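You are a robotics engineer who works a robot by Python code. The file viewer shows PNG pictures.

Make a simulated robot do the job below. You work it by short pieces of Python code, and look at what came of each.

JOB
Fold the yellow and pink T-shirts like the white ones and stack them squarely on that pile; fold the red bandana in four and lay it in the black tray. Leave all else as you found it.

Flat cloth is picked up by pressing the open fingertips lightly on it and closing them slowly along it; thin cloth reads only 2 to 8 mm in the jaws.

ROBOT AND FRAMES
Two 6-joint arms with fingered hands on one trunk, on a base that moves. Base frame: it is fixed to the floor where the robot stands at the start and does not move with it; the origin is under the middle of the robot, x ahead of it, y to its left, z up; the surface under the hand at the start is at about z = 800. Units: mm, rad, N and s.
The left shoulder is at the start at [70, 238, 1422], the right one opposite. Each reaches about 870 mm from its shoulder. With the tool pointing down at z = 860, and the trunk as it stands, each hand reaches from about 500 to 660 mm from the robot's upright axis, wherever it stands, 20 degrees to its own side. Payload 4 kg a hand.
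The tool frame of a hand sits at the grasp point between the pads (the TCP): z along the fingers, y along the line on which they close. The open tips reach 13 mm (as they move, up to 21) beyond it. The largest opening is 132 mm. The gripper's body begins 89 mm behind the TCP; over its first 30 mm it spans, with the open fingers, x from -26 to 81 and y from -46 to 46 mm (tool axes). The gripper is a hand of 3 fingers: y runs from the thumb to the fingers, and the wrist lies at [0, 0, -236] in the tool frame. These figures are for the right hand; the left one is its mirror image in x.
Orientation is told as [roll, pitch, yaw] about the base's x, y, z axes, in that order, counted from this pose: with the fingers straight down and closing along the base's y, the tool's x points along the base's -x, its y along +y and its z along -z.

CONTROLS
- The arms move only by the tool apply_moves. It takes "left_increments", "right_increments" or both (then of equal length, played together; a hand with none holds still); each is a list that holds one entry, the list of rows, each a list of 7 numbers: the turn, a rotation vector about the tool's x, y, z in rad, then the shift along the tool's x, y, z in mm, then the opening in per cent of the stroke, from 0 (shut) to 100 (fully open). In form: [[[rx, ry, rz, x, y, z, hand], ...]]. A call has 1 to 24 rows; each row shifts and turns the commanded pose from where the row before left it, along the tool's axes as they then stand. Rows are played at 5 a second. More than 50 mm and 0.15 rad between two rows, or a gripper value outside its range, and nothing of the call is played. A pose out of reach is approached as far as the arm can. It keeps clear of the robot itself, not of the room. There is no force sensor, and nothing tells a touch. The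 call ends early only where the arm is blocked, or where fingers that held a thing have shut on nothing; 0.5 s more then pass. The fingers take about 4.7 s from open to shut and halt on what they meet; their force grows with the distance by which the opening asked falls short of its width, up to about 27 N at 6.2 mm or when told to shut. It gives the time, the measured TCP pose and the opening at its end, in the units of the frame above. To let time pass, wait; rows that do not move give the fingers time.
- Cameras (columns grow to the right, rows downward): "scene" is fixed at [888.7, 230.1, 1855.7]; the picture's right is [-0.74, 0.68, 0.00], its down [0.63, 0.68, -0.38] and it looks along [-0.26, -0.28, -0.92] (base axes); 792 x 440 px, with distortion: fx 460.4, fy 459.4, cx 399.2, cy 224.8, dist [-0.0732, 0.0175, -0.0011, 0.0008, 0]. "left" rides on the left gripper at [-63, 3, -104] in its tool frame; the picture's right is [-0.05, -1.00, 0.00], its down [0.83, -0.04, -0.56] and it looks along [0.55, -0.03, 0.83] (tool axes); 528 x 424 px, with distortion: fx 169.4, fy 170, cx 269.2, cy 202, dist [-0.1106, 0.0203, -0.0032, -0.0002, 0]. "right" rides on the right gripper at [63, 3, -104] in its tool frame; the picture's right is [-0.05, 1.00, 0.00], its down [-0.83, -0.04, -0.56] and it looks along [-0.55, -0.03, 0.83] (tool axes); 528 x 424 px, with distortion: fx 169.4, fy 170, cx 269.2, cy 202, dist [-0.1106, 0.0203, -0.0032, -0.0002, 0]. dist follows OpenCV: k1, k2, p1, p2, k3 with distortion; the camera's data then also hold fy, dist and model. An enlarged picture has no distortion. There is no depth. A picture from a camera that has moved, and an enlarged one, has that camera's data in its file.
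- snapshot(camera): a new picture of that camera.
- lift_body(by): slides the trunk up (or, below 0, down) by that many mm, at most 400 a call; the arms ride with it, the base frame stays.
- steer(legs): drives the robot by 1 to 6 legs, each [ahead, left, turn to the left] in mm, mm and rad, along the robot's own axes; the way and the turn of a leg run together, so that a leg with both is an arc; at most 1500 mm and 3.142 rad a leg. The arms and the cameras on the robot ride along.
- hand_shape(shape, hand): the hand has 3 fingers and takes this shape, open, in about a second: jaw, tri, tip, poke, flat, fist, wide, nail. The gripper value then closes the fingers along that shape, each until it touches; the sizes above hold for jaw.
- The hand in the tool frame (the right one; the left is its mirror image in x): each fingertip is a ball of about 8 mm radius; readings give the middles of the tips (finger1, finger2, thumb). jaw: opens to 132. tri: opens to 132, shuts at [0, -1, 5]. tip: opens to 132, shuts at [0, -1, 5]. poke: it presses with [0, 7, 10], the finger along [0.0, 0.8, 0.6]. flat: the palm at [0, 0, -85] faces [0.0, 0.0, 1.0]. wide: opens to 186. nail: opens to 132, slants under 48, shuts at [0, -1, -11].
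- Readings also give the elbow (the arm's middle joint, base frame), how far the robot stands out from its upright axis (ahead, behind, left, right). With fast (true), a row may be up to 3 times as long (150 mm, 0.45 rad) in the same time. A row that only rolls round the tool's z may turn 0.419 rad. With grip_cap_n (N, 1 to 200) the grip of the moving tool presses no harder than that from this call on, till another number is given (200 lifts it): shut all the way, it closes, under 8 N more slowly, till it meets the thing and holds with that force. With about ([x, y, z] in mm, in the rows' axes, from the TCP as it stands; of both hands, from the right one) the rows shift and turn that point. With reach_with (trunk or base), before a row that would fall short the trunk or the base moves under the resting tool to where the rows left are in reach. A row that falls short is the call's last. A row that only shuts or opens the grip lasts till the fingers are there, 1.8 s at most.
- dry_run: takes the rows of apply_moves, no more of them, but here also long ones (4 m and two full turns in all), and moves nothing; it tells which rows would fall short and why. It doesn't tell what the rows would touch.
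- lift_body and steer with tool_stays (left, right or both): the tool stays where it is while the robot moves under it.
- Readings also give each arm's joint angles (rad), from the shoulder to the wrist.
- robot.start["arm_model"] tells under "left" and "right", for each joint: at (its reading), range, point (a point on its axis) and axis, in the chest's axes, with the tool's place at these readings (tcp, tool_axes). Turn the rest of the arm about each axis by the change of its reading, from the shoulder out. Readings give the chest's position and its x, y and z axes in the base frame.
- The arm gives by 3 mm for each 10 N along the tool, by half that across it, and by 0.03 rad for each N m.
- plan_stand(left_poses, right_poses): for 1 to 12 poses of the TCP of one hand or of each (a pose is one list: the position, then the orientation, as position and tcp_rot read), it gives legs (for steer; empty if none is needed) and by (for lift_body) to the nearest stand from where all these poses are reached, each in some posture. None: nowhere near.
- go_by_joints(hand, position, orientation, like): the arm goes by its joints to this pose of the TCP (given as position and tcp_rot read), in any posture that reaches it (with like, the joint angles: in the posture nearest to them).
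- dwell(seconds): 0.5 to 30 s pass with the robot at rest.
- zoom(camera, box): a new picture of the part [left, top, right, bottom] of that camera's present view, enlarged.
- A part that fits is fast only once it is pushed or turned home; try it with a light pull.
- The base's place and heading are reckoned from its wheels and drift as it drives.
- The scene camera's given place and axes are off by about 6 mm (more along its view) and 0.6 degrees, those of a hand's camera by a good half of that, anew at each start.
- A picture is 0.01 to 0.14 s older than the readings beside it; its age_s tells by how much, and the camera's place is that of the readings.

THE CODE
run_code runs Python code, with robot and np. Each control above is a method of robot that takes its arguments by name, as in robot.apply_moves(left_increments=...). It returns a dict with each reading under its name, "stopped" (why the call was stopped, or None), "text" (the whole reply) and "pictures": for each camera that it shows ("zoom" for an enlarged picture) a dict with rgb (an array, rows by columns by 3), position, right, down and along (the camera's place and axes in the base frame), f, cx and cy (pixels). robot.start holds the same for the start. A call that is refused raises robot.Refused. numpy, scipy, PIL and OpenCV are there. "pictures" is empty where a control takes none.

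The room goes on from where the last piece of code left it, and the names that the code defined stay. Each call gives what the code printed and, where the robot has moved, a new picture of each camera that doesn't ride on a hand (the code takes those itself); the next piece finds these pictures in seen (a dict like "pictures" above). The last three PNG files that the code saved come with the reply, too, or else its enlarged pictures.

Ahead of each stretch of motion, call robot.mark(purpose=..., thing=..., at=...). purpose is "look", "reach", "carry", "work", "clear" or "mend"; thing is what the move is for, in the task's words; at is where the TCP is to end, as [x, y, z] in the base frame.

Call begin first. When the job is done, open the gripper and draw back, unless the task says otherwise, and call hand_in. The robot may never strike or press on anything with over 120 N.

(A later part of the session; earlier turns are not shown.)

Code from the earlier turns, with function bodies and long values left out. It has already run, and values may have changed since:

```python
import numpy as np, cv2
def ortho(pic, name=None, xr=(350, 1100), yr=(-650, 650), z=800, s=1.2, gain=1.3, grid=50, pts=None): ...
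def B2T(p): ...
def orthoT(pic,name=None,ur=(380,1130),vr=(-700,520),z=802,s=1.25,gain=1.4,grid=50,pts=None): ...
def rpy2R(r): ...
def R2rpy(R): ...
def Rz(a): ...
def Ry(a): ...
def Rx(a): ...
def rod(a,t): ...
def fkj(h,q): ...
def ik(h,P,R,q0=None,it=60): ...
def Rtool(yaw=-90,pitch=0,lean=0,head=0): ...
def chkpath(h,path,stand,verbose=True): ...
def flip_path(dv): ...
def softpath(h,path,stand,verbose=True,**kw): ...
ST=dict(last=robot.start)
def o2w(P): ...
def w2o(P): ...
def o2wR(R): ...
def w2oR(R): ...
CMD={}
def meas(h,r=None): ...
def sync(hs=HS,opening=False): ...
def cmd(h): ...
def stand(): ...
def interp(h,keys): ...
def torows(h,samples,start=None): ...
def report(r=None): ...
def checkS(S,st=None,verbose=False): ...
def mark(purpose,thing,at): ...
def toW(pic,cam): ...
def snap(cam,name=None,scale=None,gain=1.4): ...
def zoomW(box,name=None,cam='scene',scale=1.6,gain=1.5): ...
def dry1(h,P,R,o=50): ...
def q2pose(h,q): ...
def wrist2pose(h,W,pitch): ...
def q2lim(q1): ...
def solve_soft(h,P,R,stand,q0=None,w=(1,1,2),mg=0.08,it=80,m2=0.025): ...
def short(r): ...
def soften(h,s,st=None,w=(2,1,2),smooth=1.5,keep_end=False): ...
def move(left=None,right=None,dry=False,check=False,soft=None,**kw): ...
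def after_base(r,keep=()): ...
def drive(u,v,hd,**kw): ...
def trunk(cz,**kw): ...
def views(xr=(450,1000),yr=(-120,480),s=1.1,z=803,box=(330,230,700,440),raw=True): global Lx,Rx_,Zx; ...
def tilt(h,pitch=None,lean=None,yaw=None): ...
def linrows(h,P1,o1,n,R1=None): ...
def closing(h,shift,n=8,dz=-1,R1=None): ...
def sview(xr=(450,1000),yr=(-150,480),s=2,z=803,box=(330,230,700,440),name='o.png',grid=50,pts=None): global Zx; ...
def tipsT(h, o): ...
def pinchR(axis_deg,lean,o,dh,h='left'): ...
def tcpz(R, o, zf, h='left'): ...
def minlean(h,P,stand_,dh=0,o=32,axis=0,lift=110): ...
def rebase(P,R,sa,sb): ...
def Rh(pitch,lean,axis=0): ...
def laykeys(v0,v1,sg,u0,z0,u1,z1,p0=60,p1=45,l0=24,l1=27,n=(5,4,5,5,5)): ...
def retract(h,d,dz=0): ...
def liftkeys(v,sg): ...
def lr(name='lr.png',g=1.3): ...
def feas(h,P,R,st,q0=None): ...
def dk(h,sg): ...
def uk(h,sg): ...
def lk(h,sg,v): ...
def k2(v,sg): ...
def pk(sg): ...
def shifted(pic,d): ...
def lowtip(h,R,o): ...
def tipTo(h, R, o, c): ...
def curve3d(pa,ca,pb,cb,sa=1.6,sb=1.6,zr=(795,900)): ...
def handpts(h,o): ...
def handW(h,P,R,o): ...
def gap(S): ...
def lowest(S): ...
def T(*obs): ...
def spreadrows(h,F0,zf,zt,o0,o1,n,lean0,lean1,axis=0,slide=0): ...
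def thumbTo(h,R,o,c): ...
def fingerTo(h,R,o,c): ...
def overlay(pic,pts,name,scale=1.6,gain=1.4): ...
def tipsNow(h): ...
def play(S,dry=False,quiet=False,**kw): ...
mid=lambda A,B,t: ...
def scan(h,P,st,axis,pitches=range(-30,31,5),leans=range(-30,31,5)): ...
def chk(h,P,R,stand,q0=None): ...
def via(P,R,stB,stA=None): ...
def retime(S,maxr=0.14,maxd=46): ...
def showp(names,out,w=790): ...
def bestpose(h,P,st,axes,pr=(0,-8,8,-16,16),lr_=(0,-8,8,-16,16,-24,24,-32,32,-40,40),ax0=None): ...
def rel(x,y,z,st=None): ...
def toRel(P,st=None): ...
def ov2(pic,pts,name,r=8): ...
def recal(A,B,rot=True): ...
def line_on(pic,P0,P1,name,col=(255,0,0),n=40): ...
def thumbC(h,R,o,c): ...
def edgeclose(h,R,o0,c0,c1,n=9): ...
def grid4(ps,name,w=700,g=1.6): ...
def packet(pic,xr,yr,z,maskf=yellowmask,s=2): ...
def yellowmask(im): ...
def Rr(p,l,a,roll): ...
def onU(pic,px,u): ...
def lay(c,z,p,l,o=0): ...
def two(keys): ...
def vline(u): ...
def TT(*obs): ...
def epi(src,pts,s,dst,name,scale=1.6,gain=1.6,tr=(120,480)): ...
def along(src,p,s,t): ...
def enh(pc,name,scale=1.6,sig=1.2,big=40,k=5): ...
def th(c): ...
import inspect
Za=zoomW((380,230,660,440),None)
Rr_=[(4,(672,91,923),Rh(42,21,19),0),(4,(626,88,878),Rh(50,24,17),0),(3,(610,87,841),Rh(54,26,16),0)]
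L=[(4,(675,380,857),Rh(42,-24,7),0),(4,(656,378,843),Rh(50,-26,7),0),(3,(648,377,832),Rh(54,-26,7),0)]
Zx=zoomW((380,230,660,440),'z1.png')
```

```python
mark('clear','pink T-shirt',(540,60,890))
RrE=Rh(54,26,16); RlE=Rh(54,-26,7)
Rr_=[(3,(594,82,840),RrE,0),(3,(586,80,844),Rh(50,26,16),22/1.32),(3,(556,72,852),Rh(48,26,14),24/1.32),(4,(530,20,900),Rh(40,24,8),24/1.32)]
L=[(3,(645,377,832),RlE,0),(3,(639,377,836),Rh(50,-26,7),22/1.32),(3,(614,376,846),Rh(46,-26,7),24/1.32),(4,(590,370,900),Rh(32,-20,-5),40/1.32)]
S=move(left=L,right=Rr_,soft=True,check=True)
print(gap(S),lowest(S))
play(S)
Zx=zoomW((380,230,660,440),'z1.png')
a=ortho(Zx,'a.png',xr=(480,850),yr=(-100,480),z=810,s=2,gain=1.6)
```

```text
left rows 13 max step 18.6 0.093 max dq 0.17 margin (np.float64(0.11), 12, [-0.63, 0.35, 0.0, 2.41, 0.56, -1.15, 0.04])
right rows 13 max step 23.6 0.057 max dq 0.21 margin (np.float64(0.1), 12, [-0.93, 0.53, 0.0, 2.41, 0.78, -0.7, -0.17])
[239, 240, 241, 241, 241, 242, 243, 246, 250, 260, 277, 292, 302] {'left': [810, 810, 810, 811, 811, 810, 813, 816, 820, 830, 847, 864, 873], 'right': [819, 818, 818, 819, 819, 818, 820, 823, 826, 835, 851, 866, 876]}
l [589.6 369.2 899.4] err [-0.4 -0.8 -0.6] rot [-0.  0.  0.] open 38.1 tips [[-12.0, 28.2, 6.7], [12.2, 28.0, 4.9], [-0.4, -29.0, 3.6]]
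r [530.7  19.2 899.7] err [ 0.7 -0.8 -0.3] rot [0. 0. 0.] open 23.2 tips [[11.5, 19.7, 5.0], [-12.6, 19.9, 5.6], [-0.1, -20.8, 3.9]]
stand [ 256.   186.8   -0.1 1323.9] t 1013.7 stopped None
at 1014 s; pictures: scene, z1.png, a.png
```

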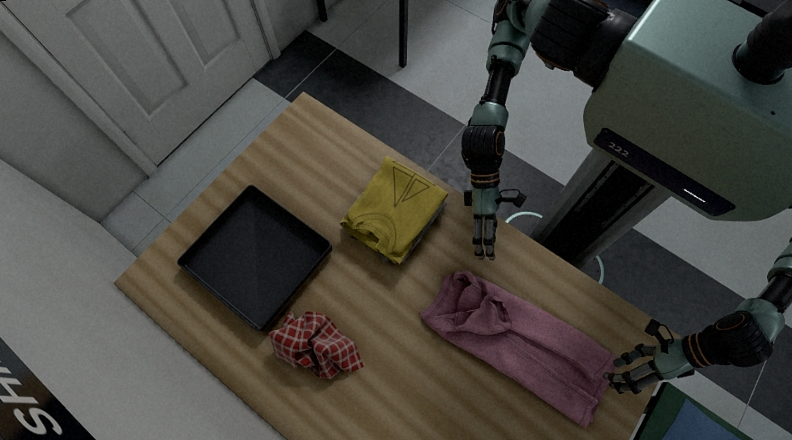

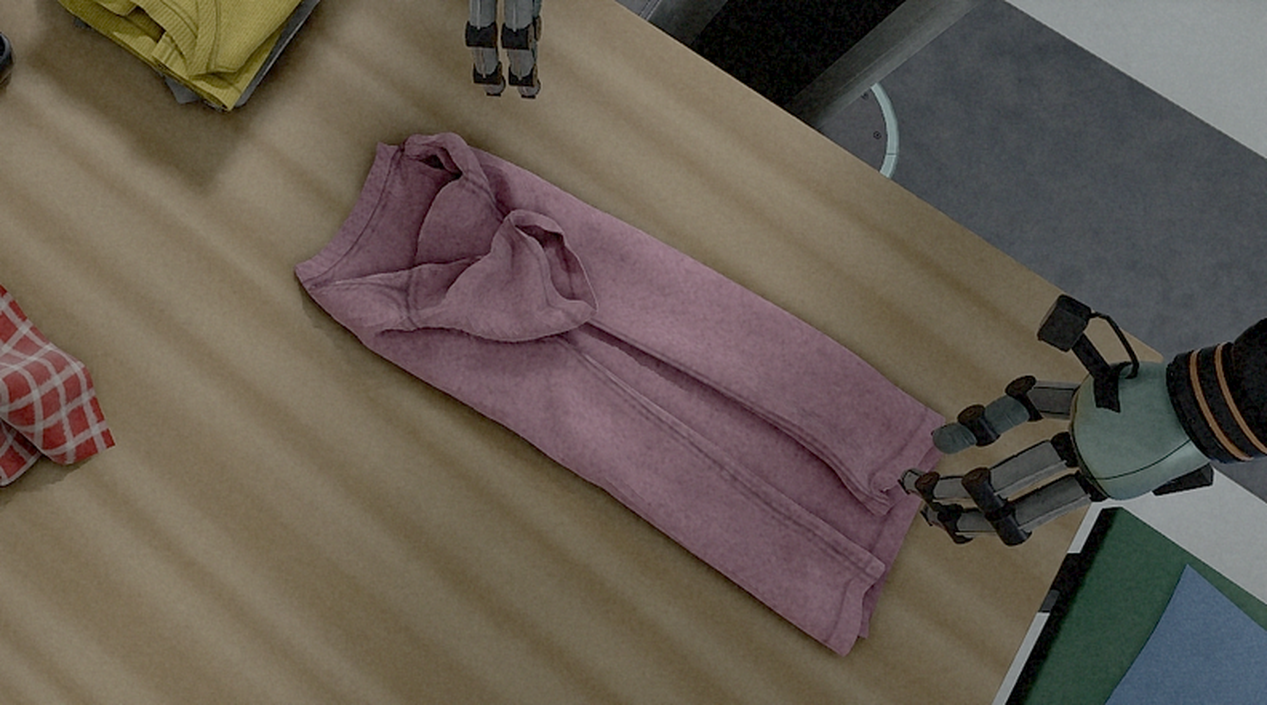

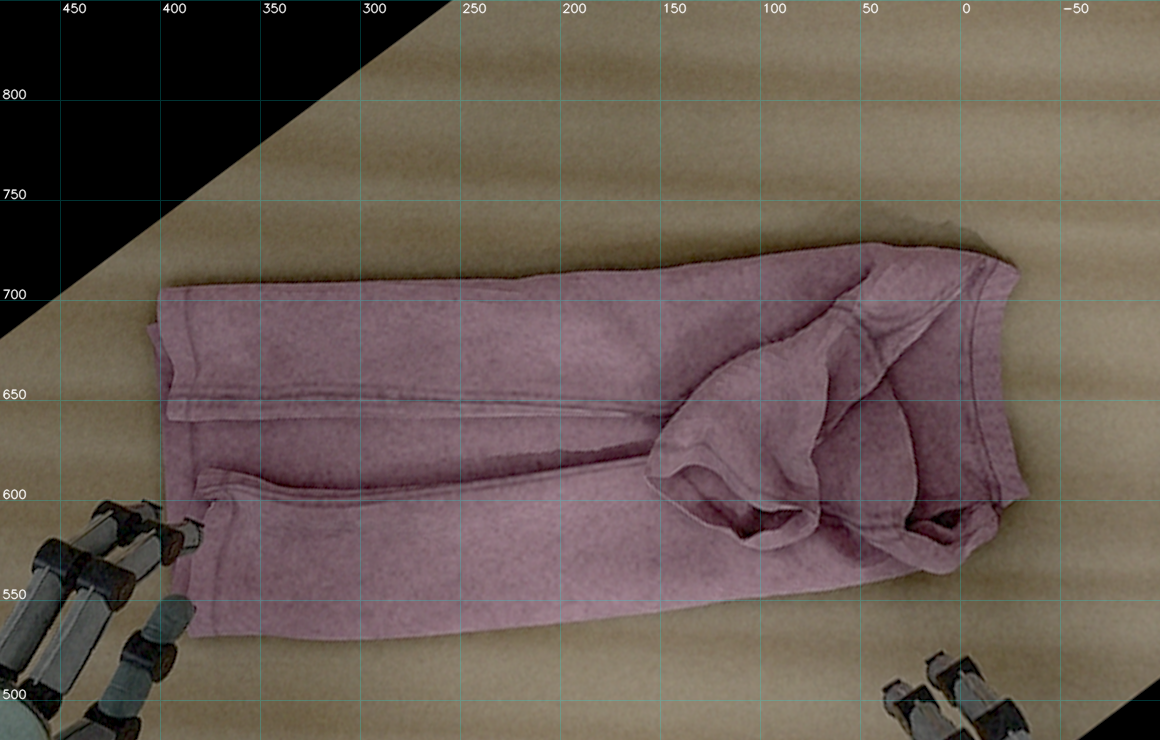

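```python
Rx_=snap('right','r.png');Lx=snap('left','l.png')
Zc=zoomW((410,255,530,350),'z2.png',gain=1.7)
```

```text
at 1014 s; pictures: r.png, l.png, z2.png
```

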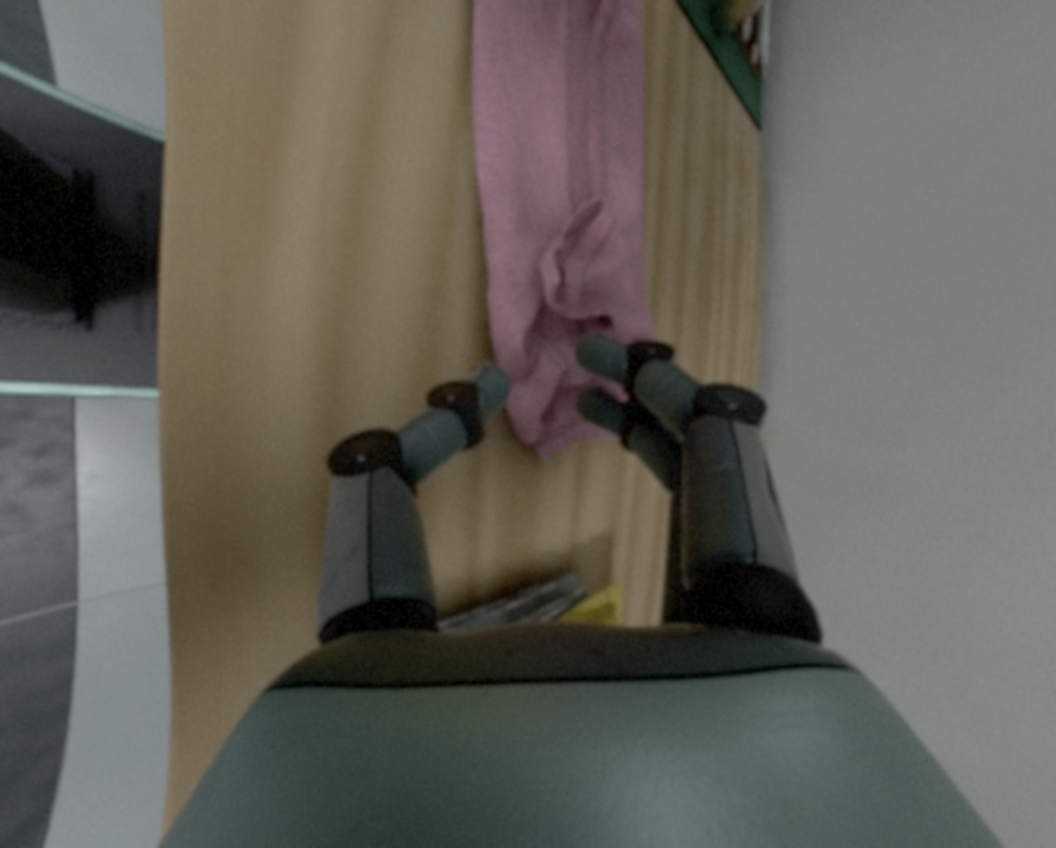

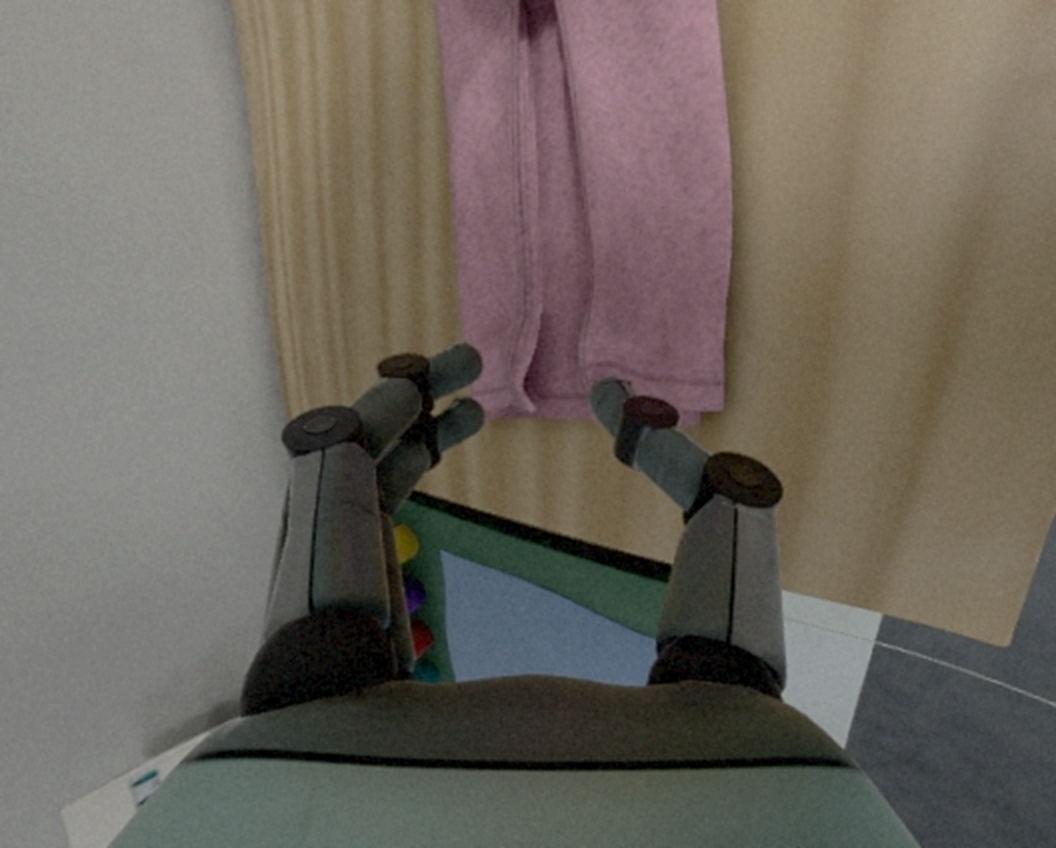

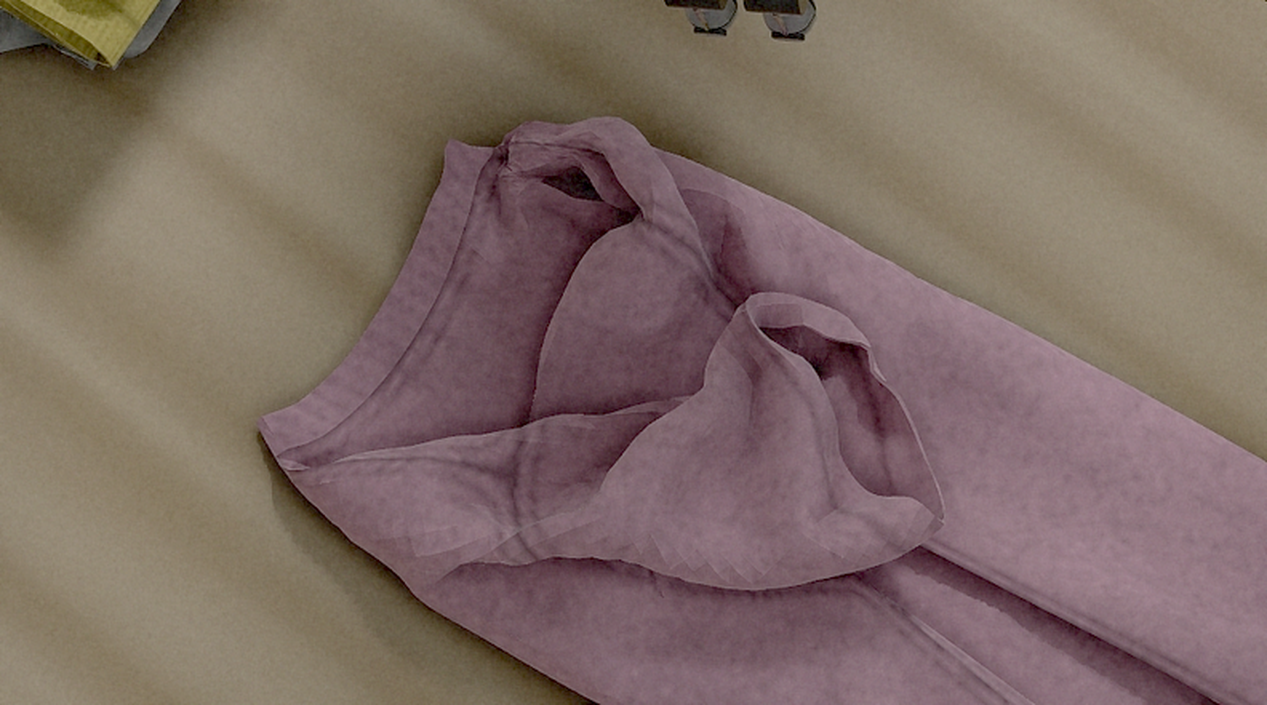

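```python
ZR=zoomW((230,80,350,240),'z1.png',cam='right',gain=1.7)
TT((Zc,(942,520),1.6),(Rx_,(600,200),2))
TT((Zc,(748,305),1.6),(Rx_,(557,305),2))
TT((Zc,(450,140),1.6),(Rx_,(543,458),2))
```

```text
[622. 153. 842.] [[-3.3, -0.3], [-0.2, -1.3]]
[597.  74. 833.] [[2.9, 0.9], [0.1, 1.1]]
[606. -30. 818.] [[5.1, 4.8], [-0.2, 2.6]]
at 1014 s; pictures: z1.png
```

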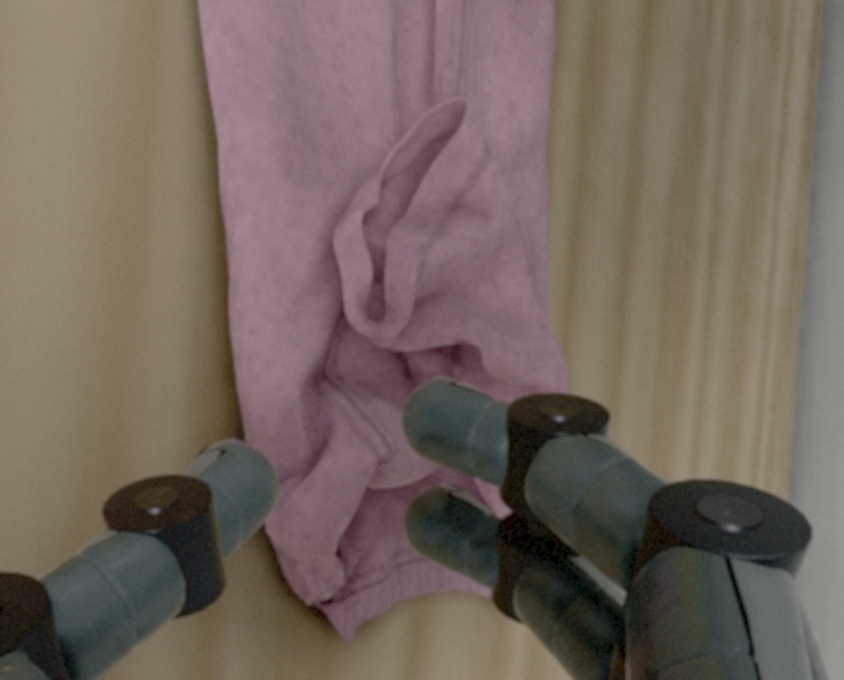

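```python
for a,b in [((748,305),(385,338)),((790,294),(346,305)),((862,335),(334,240)),((882,380),(378,183)),((815,372),(415,250)),((660,415),(440,365)),((620,460),(480,345)),((760,588),(545,215))]:
    T((Zc,a),(ZR,b))
o=ortho(Zc,'o.png',xr=(540,750),yr=(-50,200),z=828,s=5,gain=1.6)
```

```text
[600.  72. 838.] [[-1.6, -0.7], [-0.1, -1.8]]
[587.  80. 833.] [[-1.8, -0.6], [-0.2, -2.0]]
[584. 103. 828.] [[-6.6, -1.4], [-0.9, -7.2]]
[594. 118. 837.] [[-0.5, -0.1], [-0.1, -0.7]]
[606.  99. 843.] [[-1.2, -0.3], [-0.1, -1.3]]
[640.  70. 825.] [[1.4, 0.5], [0.0, 1.2]]
[659.  74. 829.] [[13.6, 5.2], [0.5, 11.8]]
[670. 125. 846.] [[7.6, 1.7], [0.1, 6.5]]
at 1014 s; pictures: o.png
```

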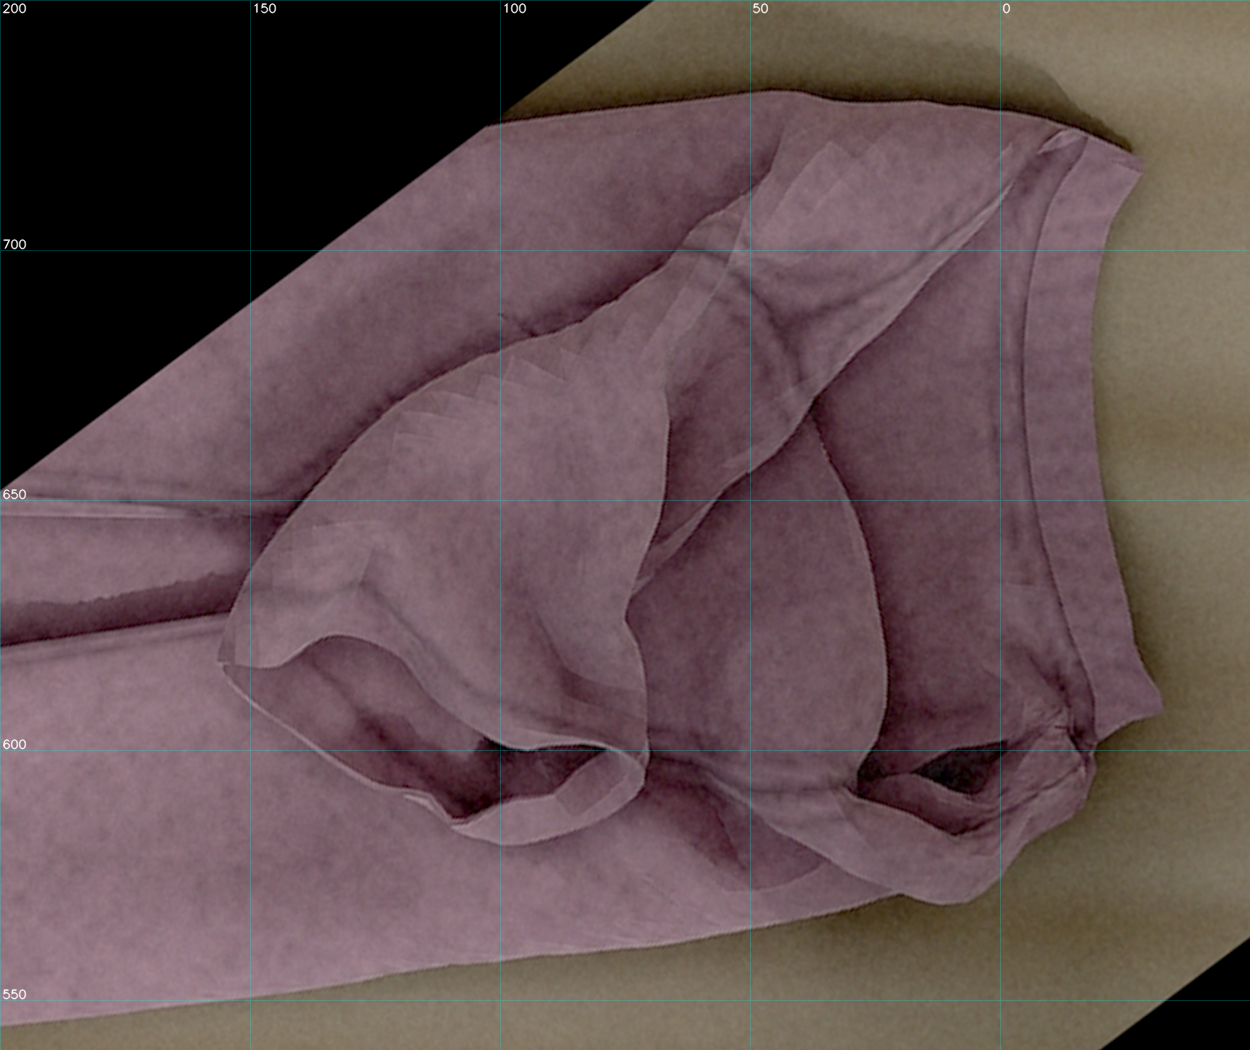

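```python
R1=Rh(20,24,2); P1=thumbC('right',R1,32,(571,92,825)); print(P1,P1+tipsT('right',32)@R1.T)
print(feas('right',P1,R1,stand()),feas('right',P1+[-5,0,30],R1,stand()),feas('right',(570,72,836),Rh(48,26,8),stand()))
for p,l in ((20,24),(25,28),(30,26),(20,32)):
    q,e,mg=chk('right',P1+[-5,0,20],Rh(p,l,2),stand()); print(p,l,np.round(q,2),np.round(mg,2))
```

```text
[593.12  91.31 836.54] [[615.32 105.13 845.02]
 [619.42  83.33 835.85]
 [571.    92.   825.  ]]
False False True
20 24 [-0.5  -0.3   0.    2.24  0.22 -1.49 -0.28] [ 0.65 -0.14  9.    0.27  2.64  0.52  2.72]
25 28 [-0.54 -0.19  0.    2.23  0.39 -1.37 -0.29] [ 0.61 -0.03  9.    0.28  2.47  0.64  2.71]
30 26 [-0.61 -0.25  0.    2.25  0.37 -1.25 -0.39] [ 0.54 -0.09  9.    0.26  2.49  0.76  2.61]
20 32 [-0.47 -0.1   0.    2.19  0.51 -1.46 -0.18] [0.68 0.06 9.   0.32 2.36 0.55 2.82]
at 1014 s; pictures: none, as the robot has not moved
```

```python
R1=Rh(22,34,0); P1=thumbC('right',R1,32,(570,95,824)); print(P1,P1+tipsT('right',32)@R1.T)
print(feas('right',P1,R1,stand()),feas('right',P1+[-5,-10,30],R1,stand()))
mark('reach','pink T-shirt',P1)
S=move(right=[(5,P1+[-8,-14,34],Rh(25,34,0),32/1.32),(4,P1,R1,32/1.32)],soft=True,check=True)
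print(lowest(S)); play(S)
ZR=zoomW((190,120,350,250),'z1.png',cam='right',gain=1.7)
Zc=zoomW((410,255,530,350),'z2.png',gain=1.7)
```

```text
[591.78  92.99 836.02] [[613.29 105.79 847.39]
 [618.32  85.89 834.94]
 [570.    95.   824.  ]]
True True
right rows 9 max step 21.7 0.077 max dq 0.17 margin (np.float64(0.09), 8, [-0.49, -0.07, 0.0, 2.12, 0.57, -1.33, -0.22])
{'right': [872, 867, 861, 855, 848, 840, 829, 820, 815]}
l [590.5 369.9 899. ] err [ 0.5 -0.1 -1. ] rot [-0.  0.  0.] open 38.1 tips [[-12.0, 28.2, 6.7], [12.2, 28.0, 4.9], [-0.4, -29.0, 3.6]]
r [592.5  92.3 835.4] err [ 0.7 -0.6 -0.6] rot [0. 0. 0.] open 30.2 tips [[12.3, 23.6, 6.0], [-12.2, 23.5, 6.3], [0.2, -25.5, 4.4]]
stand [ 255.9  186.8   -0.1 1323.9] t 1016.5 stopped None
at 1017 s; pictures: scene, z1.png, z2.png
```

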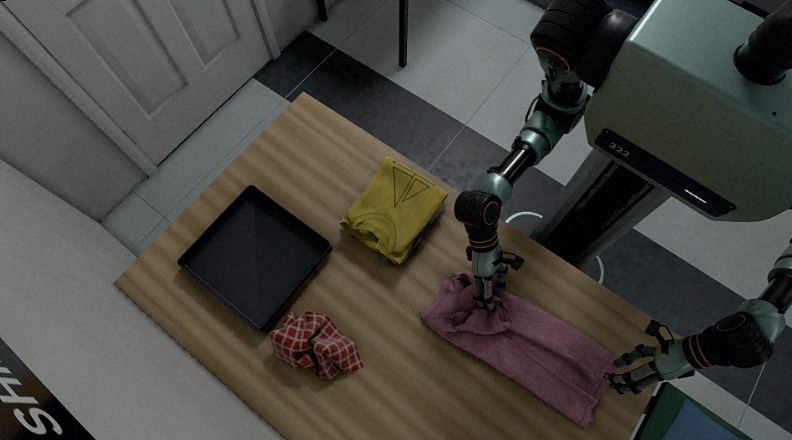

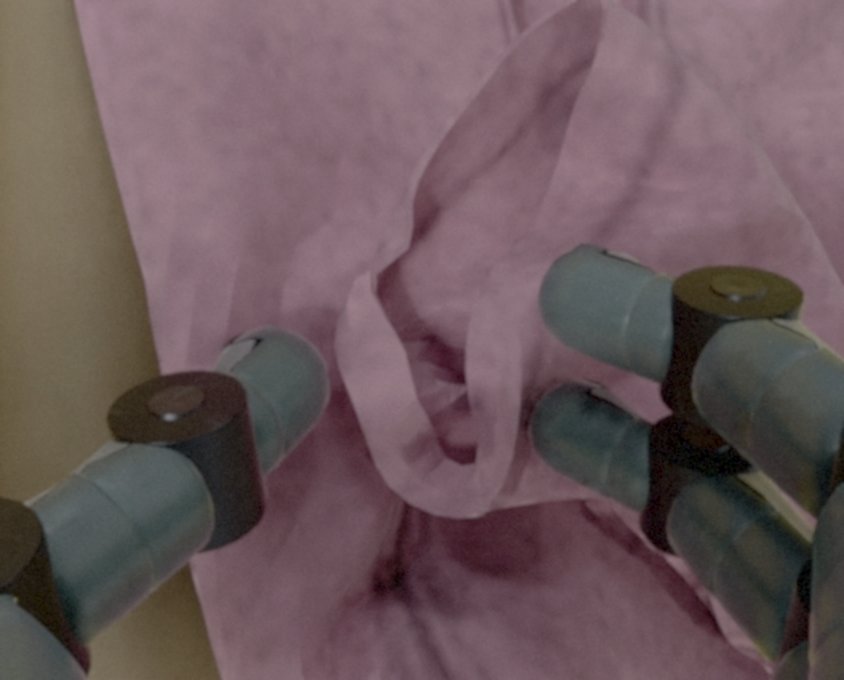

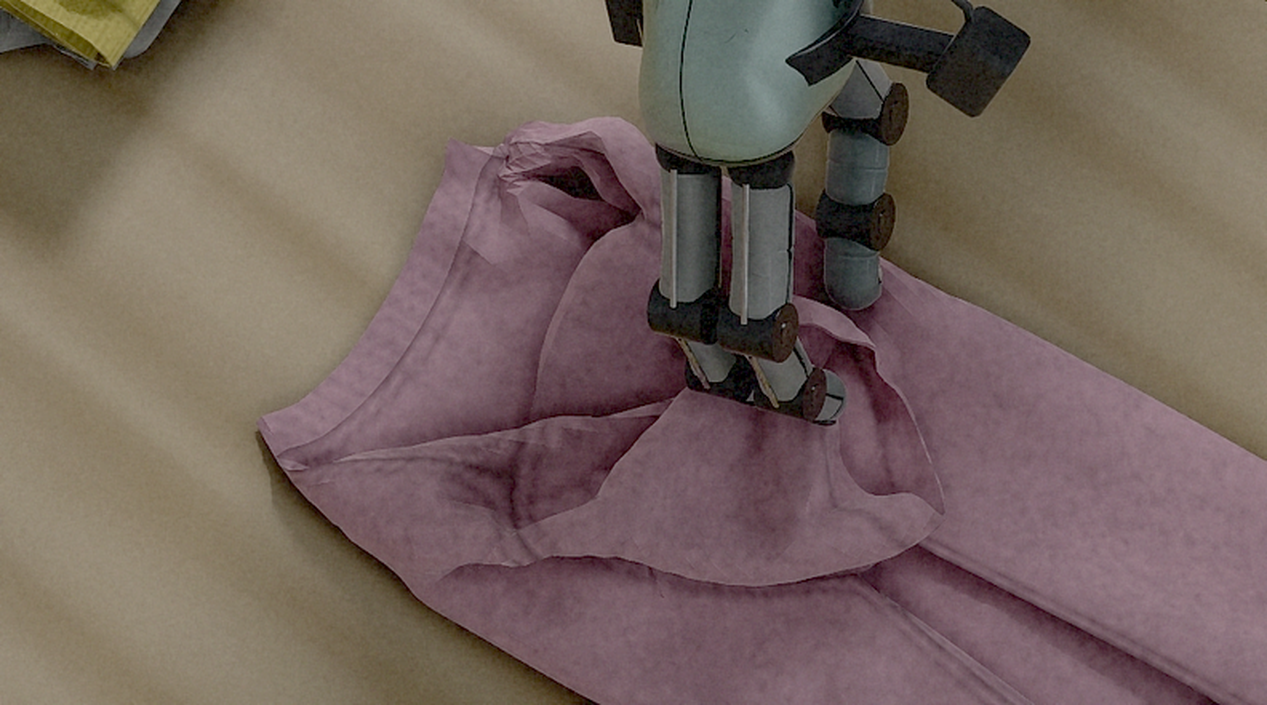

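```python
mark('work','pink T-shirt',(572,78,834))
play({'right':closing('right',(0,0),7,dz=-1)})
S=move(right=[(3,(583,86,837),Rh(34,33,2),0),(3,(572,79,835),Rh(46,31,4),0)],soft=True,check=True)
print(lowest(S)); play(S)
Zc=zoomW((410,255,530,350),'z2.png',gain=1.7)
o=ortho(Zc,'o.png',xr=(540,750),yr=(-50,200),z=820,s=4,gain=1.6)
```

```text
l [590.5 369.8 899. ] err [ 0.5 -0.2 -1. ] rot [-0.  0.  0.] open 38.1 tips [[-12.0, 28.2, 6.7], [12.2, 28.0, 4.9], [-0.4, -29.0, 3.6]]
r [592.2  92.  835. ] err [ 0.4 -1.  -0. ] rot [ 0. -0.  0.] open 3.0 tips [[12.2, 1.3, 1.3], [-11.9, 6.0, 4.3], [-0.2, -2.7, -0.2]]
stand [ 255.9  186.8   -0.1 1323.9] t 1019.0 stopped None
right rows 6 max step 5.2 0.082 max dq 0.12 margin (np.float64(0.1), 0, [-0.52, -0.06, 0.0, 2.13, 0.59, -1.27, -0.27])
{'right': [819, 819, 819, 818, 817, 816]}
l [590.2 369.8 899.1] err [ 0.2 -0.2 -0.9] rot [-0.  0.  0.] open 38.1 tips [[-12.0, 28.2, 6.7], [12.2, 28.0, 4.9], [-0.4, -29.0, 3.6]]
r [571.4  78.  834.3] err [-0.6 -1.  -0.7] rot [ 0.   -0.    0.01] open 2.2 tips [[12.2, 1.3, 1.3], [-11.9, 6.0, 4.3], [-0.2, -2.7, -0.2]]
stand [ 255.9  186.8   -0.1 1323.9] t 1020.7 stopped None
at 1021 s; pictures: scene, z2.png, o.png
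```

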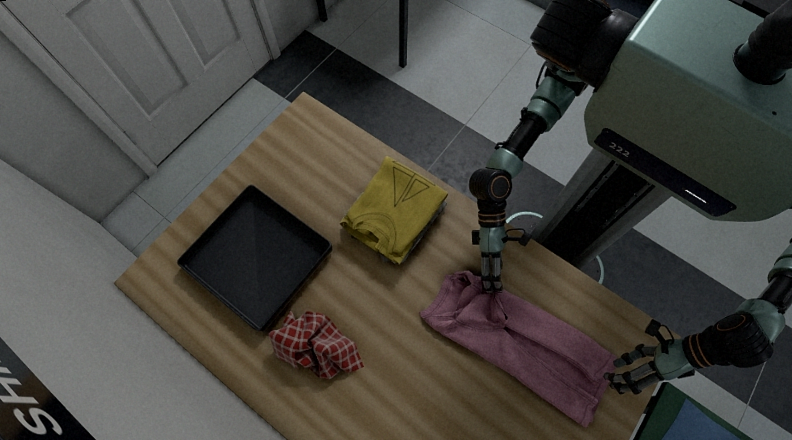

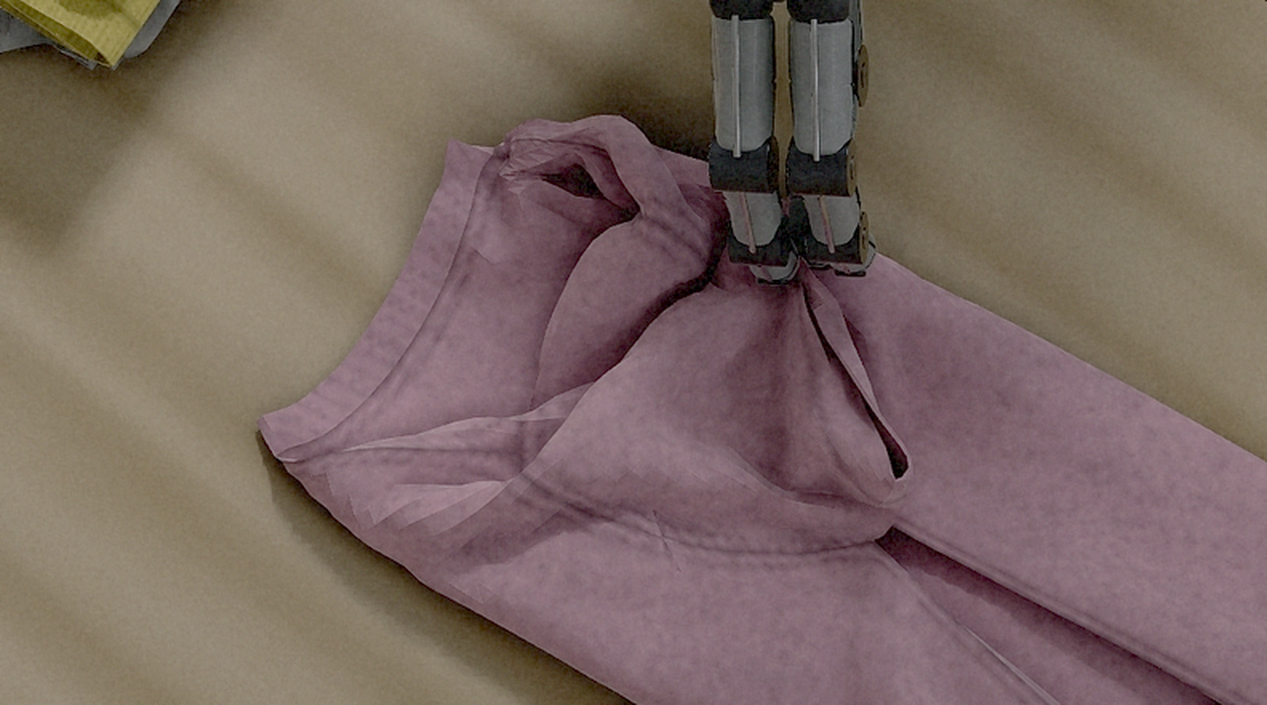

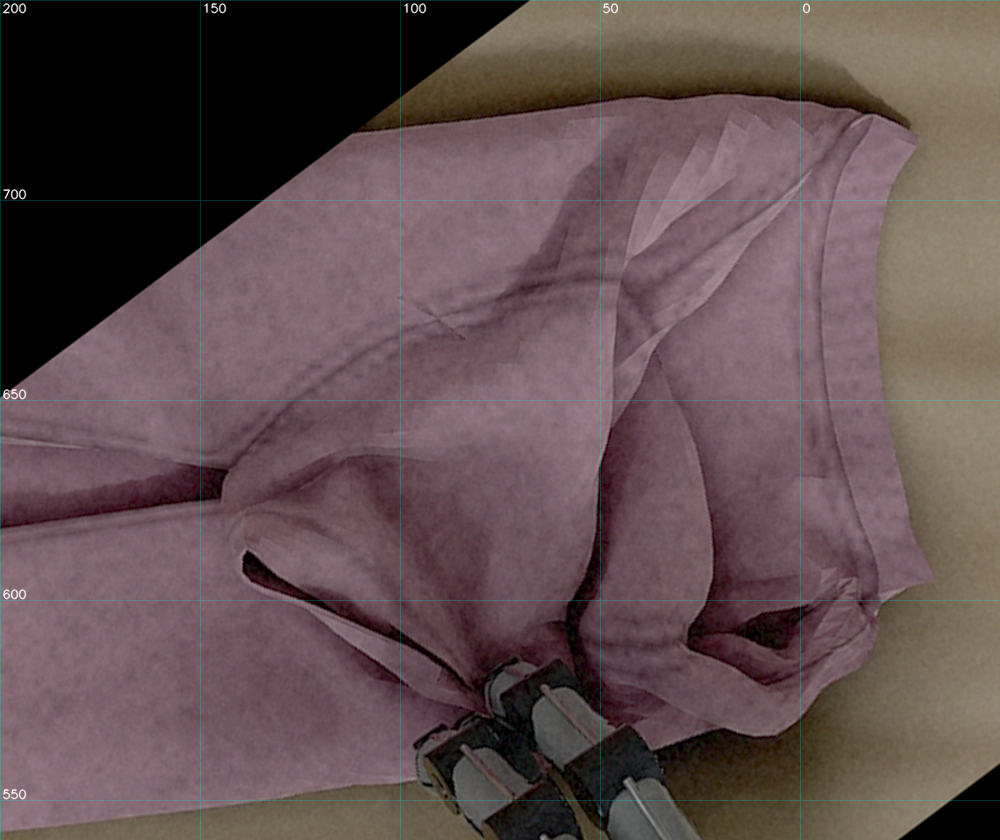

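```python
mark('clear','pink T-shirt',(520,-20,930))
S=move(right=[(2,(577,81,834),Rh(42,31,4),0),(3,(573,80,839),Rh(38,31,4),22/1.32),(3,(553,68,856),Rh(38,30,4),24/1.32),(5,(520,-30,935),Rh(36,26,2),24/1.32)],soft=True,check=True)
print(lowest(S)); play(S)
Zx=zoomW((380,230,660,440),'z1.png')
a=ortho(Zx,'a.png',xr=(480,850),yr=(-100,480),z=810,s=2,gain=1.6)
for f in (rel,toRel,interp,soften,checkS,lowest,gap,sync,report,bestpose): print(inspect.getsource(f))
```

```text
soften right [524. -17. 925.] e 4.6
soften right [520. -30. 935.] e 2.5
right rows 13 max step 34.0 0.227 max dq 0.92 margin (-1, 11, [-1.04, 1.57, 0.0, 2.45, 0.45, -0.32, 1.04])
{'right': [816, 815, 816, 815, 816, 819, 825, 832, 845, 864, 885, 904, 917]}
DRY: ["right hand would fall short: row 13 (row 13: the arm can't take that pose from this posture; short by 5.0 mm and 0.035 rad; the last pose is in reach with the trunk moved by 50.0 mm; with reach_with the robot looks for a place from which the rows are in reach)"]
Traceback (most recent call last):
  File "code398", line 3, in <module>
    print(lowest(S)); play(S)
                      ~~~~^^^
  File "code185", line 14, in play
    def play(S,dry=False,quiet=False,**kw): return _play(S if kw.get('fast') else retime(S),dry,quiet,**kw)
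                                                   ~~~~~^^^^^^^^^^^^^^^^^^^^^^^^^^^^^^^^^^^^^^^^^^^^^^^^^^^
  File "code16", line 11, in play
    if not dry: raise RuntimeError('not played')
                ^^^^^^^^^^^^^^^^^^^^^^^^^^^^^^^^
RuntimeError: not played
at 1021 s; pictures: scene
```

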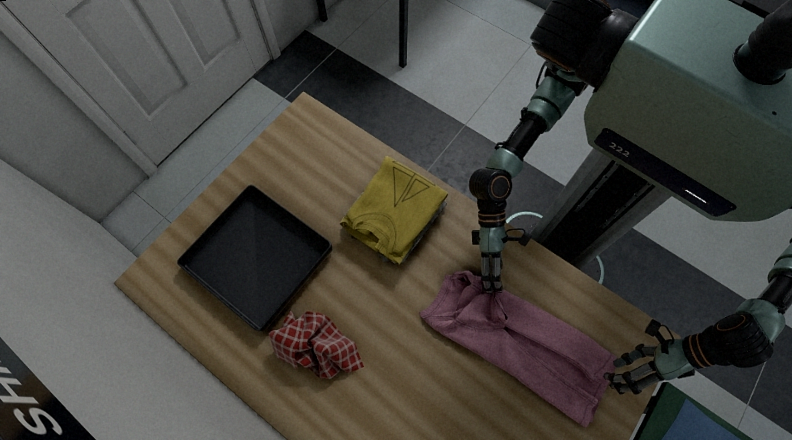

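```python
mark('clear','pink T-shirt',(572,20,912))
S=move(right=[(2,(577,81,834),Rh(42,31,4),0),(3,(573,80,839),Rh(38,31,4),22/1.32),(3,(557,70,858),Rh(38,30,4),24/1.32),(4,(572,20,912),Rh(34,26,2),24/1.32)],soft=True,check=True)
print(lowest(S)); play(S)
Zx=zoomW((380,230,660,440),'z1.png')
a=ortho(Zx,'a.png',xr=(480,850),yr=(-100,480),z=810,s=2,gain=1.6)
```

```text
right rows 12 max step 23.5 0.038 max dq 0.16 margin (np.float64(0.1), 11, [-0.72, 0.48, 0.0, 2.41, 0.75, -0.96, 0.04])
{'right': [816, 815, 816, 815, 816, 820, 826, 834, 847, 864, 880, 889]}
l [590.1 369.9 899.1] err [ 0.1 -0.1 -0.9] rot [-0.  0.  0.] open 38.1 tips [[-12.0, 28.2, 6.7], [12.2, 28.0, 4.9], [-0.4, -29.0, 3.6]]
r [572.1  18.7 911.8] err [ 0.1 -1.3 -0.2] rot [ 0.   -0.01  0.  ] open 24.0 tips [[12.3, 20.1, 5.0], [-11.7, 20.1, 4.8], [-0.4, -21.3, 3.9]]
stand [ 255.9  186.8   -0.1 1323.9] t 1024.0 stopped None
at 1024 s; pictures: scene, z1.png, a.png
```

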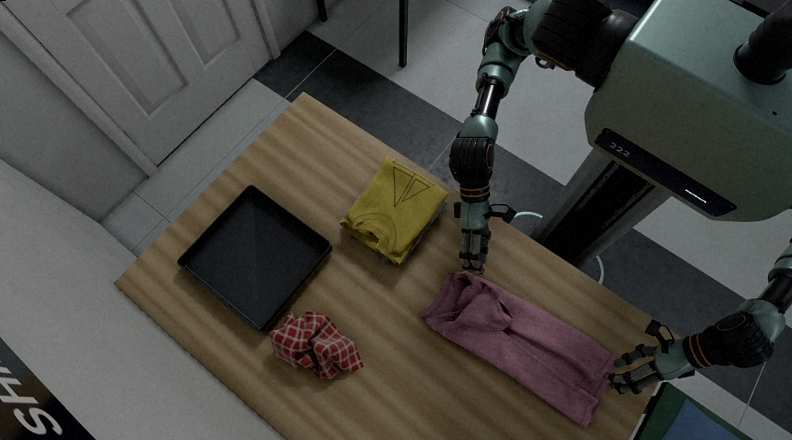

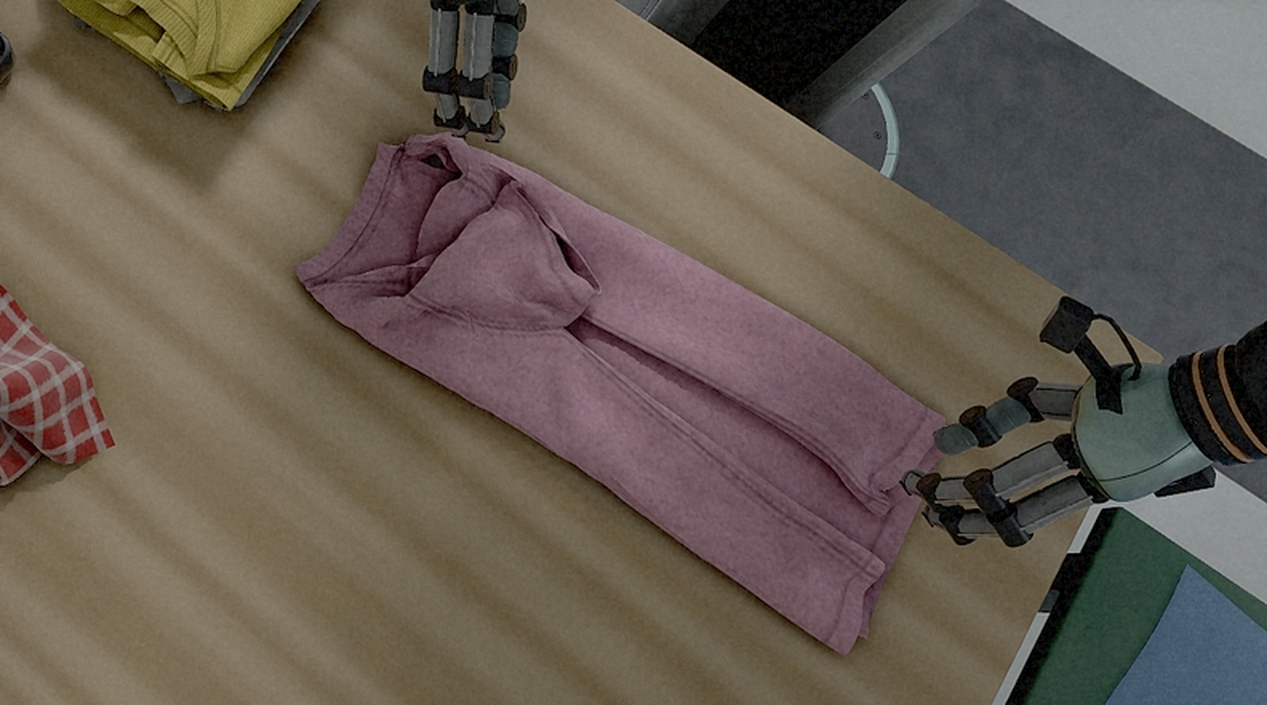

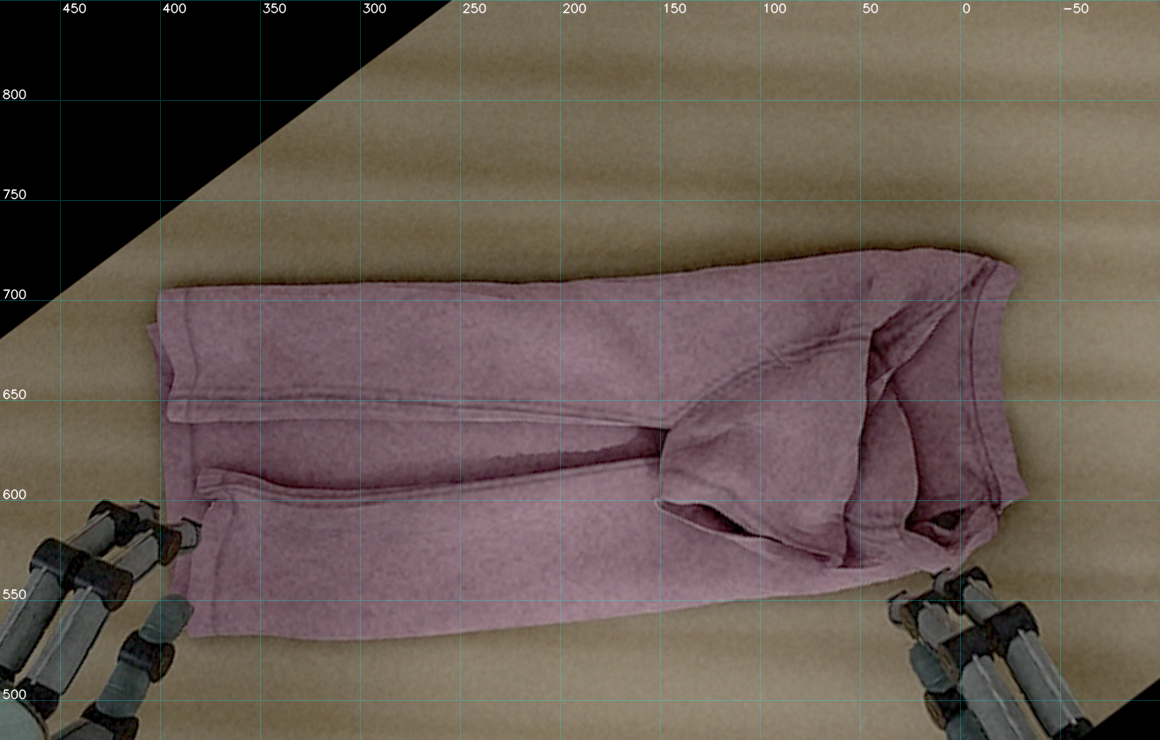

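```python
stB=(88,150,-20,1324)
def rotpath(c0,c1,a0,a1,z,p,n):
    out=[]
    for t in np.arange(1,n+1)/n:
        s=t*t*(3-2*t)*0.6+0.4*t
        out.append((np.append(np.array(c0)*(1-s)+np.array(c1)*s,z),Rh(p,0,a0+(a1-a0)*s),100))
    return out
path=rotpath((630,186),(582,176),-85.6,5,798.8,3.0,22)
print([feas('left',P,R,stB) for P,R,o in path[::3]], feas('left',(630,186,880),Rh(3,0,-85.6),stB))
Pv,Rv=via((630,186,895),Rh(3,0,-85.6),stB); print(Pv)
print(via(*cmd('right')[:2],stand(),stB)[0])
mark('reach','pink T-shirt',(630,186,799))
S=move(left=[(10,Pv,Rv,100)],soft=True,check=True)
print(lowest(S)); play(S)
drive(*stB[:3])
r=robot.hand_shape(shape='wide',hand='left'); ST['last']=r; sync(('left',),opening=True); CMD['left'][2]=100
report()
Zx=zoomW((380,230,660,440),None); overlay(Zx,list(tipsNow('left')),'z1.png')
Lx=snap('left','l.png')
```

```text
[np.True_, np.True_, np.True_, np.True_, np.True_, np.True_, np.True_, np.False_] True
[753.21 405.24 895.  ]
[ 328.43 -114.5   912.  ]
left rows 10 max step 22.0 0.15 max dq 0.17 margin (np.float64(0.09), 7, [0.17, -0.0, 0.0, 1.87, 0.1, -1.92, -0.99])
{'left': [871, 869, 867, 867, 867, 869, 871, 874, 876, 877]}
l [753.2 405.  892.9] err [ 0.  -0.2 -2.1] rot [-0.    0.01  0.  ] open 132.0 tips [[-12.3, 74.0, 5.1], [11.9, 73.6, 4.8], [-0.2, -75.1, 4.3]]
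r [573.   17.9 911. ] err [ 1.  -2.1 -1. ] rot [ 0.01 -0.    0.  ] open 24.0 tips [[12.3, 20.1, 5.0], [-11.7, 20.1, 4.8], [-0.4, -21.3, 3.9]]
stand [ 255.9  186.8   -0.1 1323.9] t 1027.1 stopped None
l [629.6 185.1 892.8] err [0. 0. 0.] rot [0. 0. 0.] open 132.0 tips [[-12.3, 74.0, 5.1], [11.9, 73.6, 4.8], [-0.2, -75.1, 4.3]]
r [ 328.  -117.3  911.4] err [0. 0. 0.] rot [0. 0. 0.] open 24.0 tips [[12.3, 20.1, 5.0], [-11.7, 20.1, 4.8], [-0.4, -21.3, 3.9]]
stand [  86.9  149.5  -20.  1323.9] t 1029.2 stopped None
l [629.7 185.1 893. ] err [0. 0. 0.] rot [0. 0. 0.] open 186.0 tips [[-11.7, 100.7, -12.2], [12.5, 102.2, -11.9], [-0.1, -101.6, -15.4]]
r [ 328.  -117.3  911.4] err [0. 0. 0.] rot [-0.  0. -0.] open 24.0 tips [[12.3, 20.1, 5.0], [-11.7, 20.1, 4.8], [-0.4, -21.3, 3.9]]
stand [  87.   149.5  -20.  1323.9] t 1030.2 stopped None
at 1030 s; pictures: scene, z1.png, l.png
```

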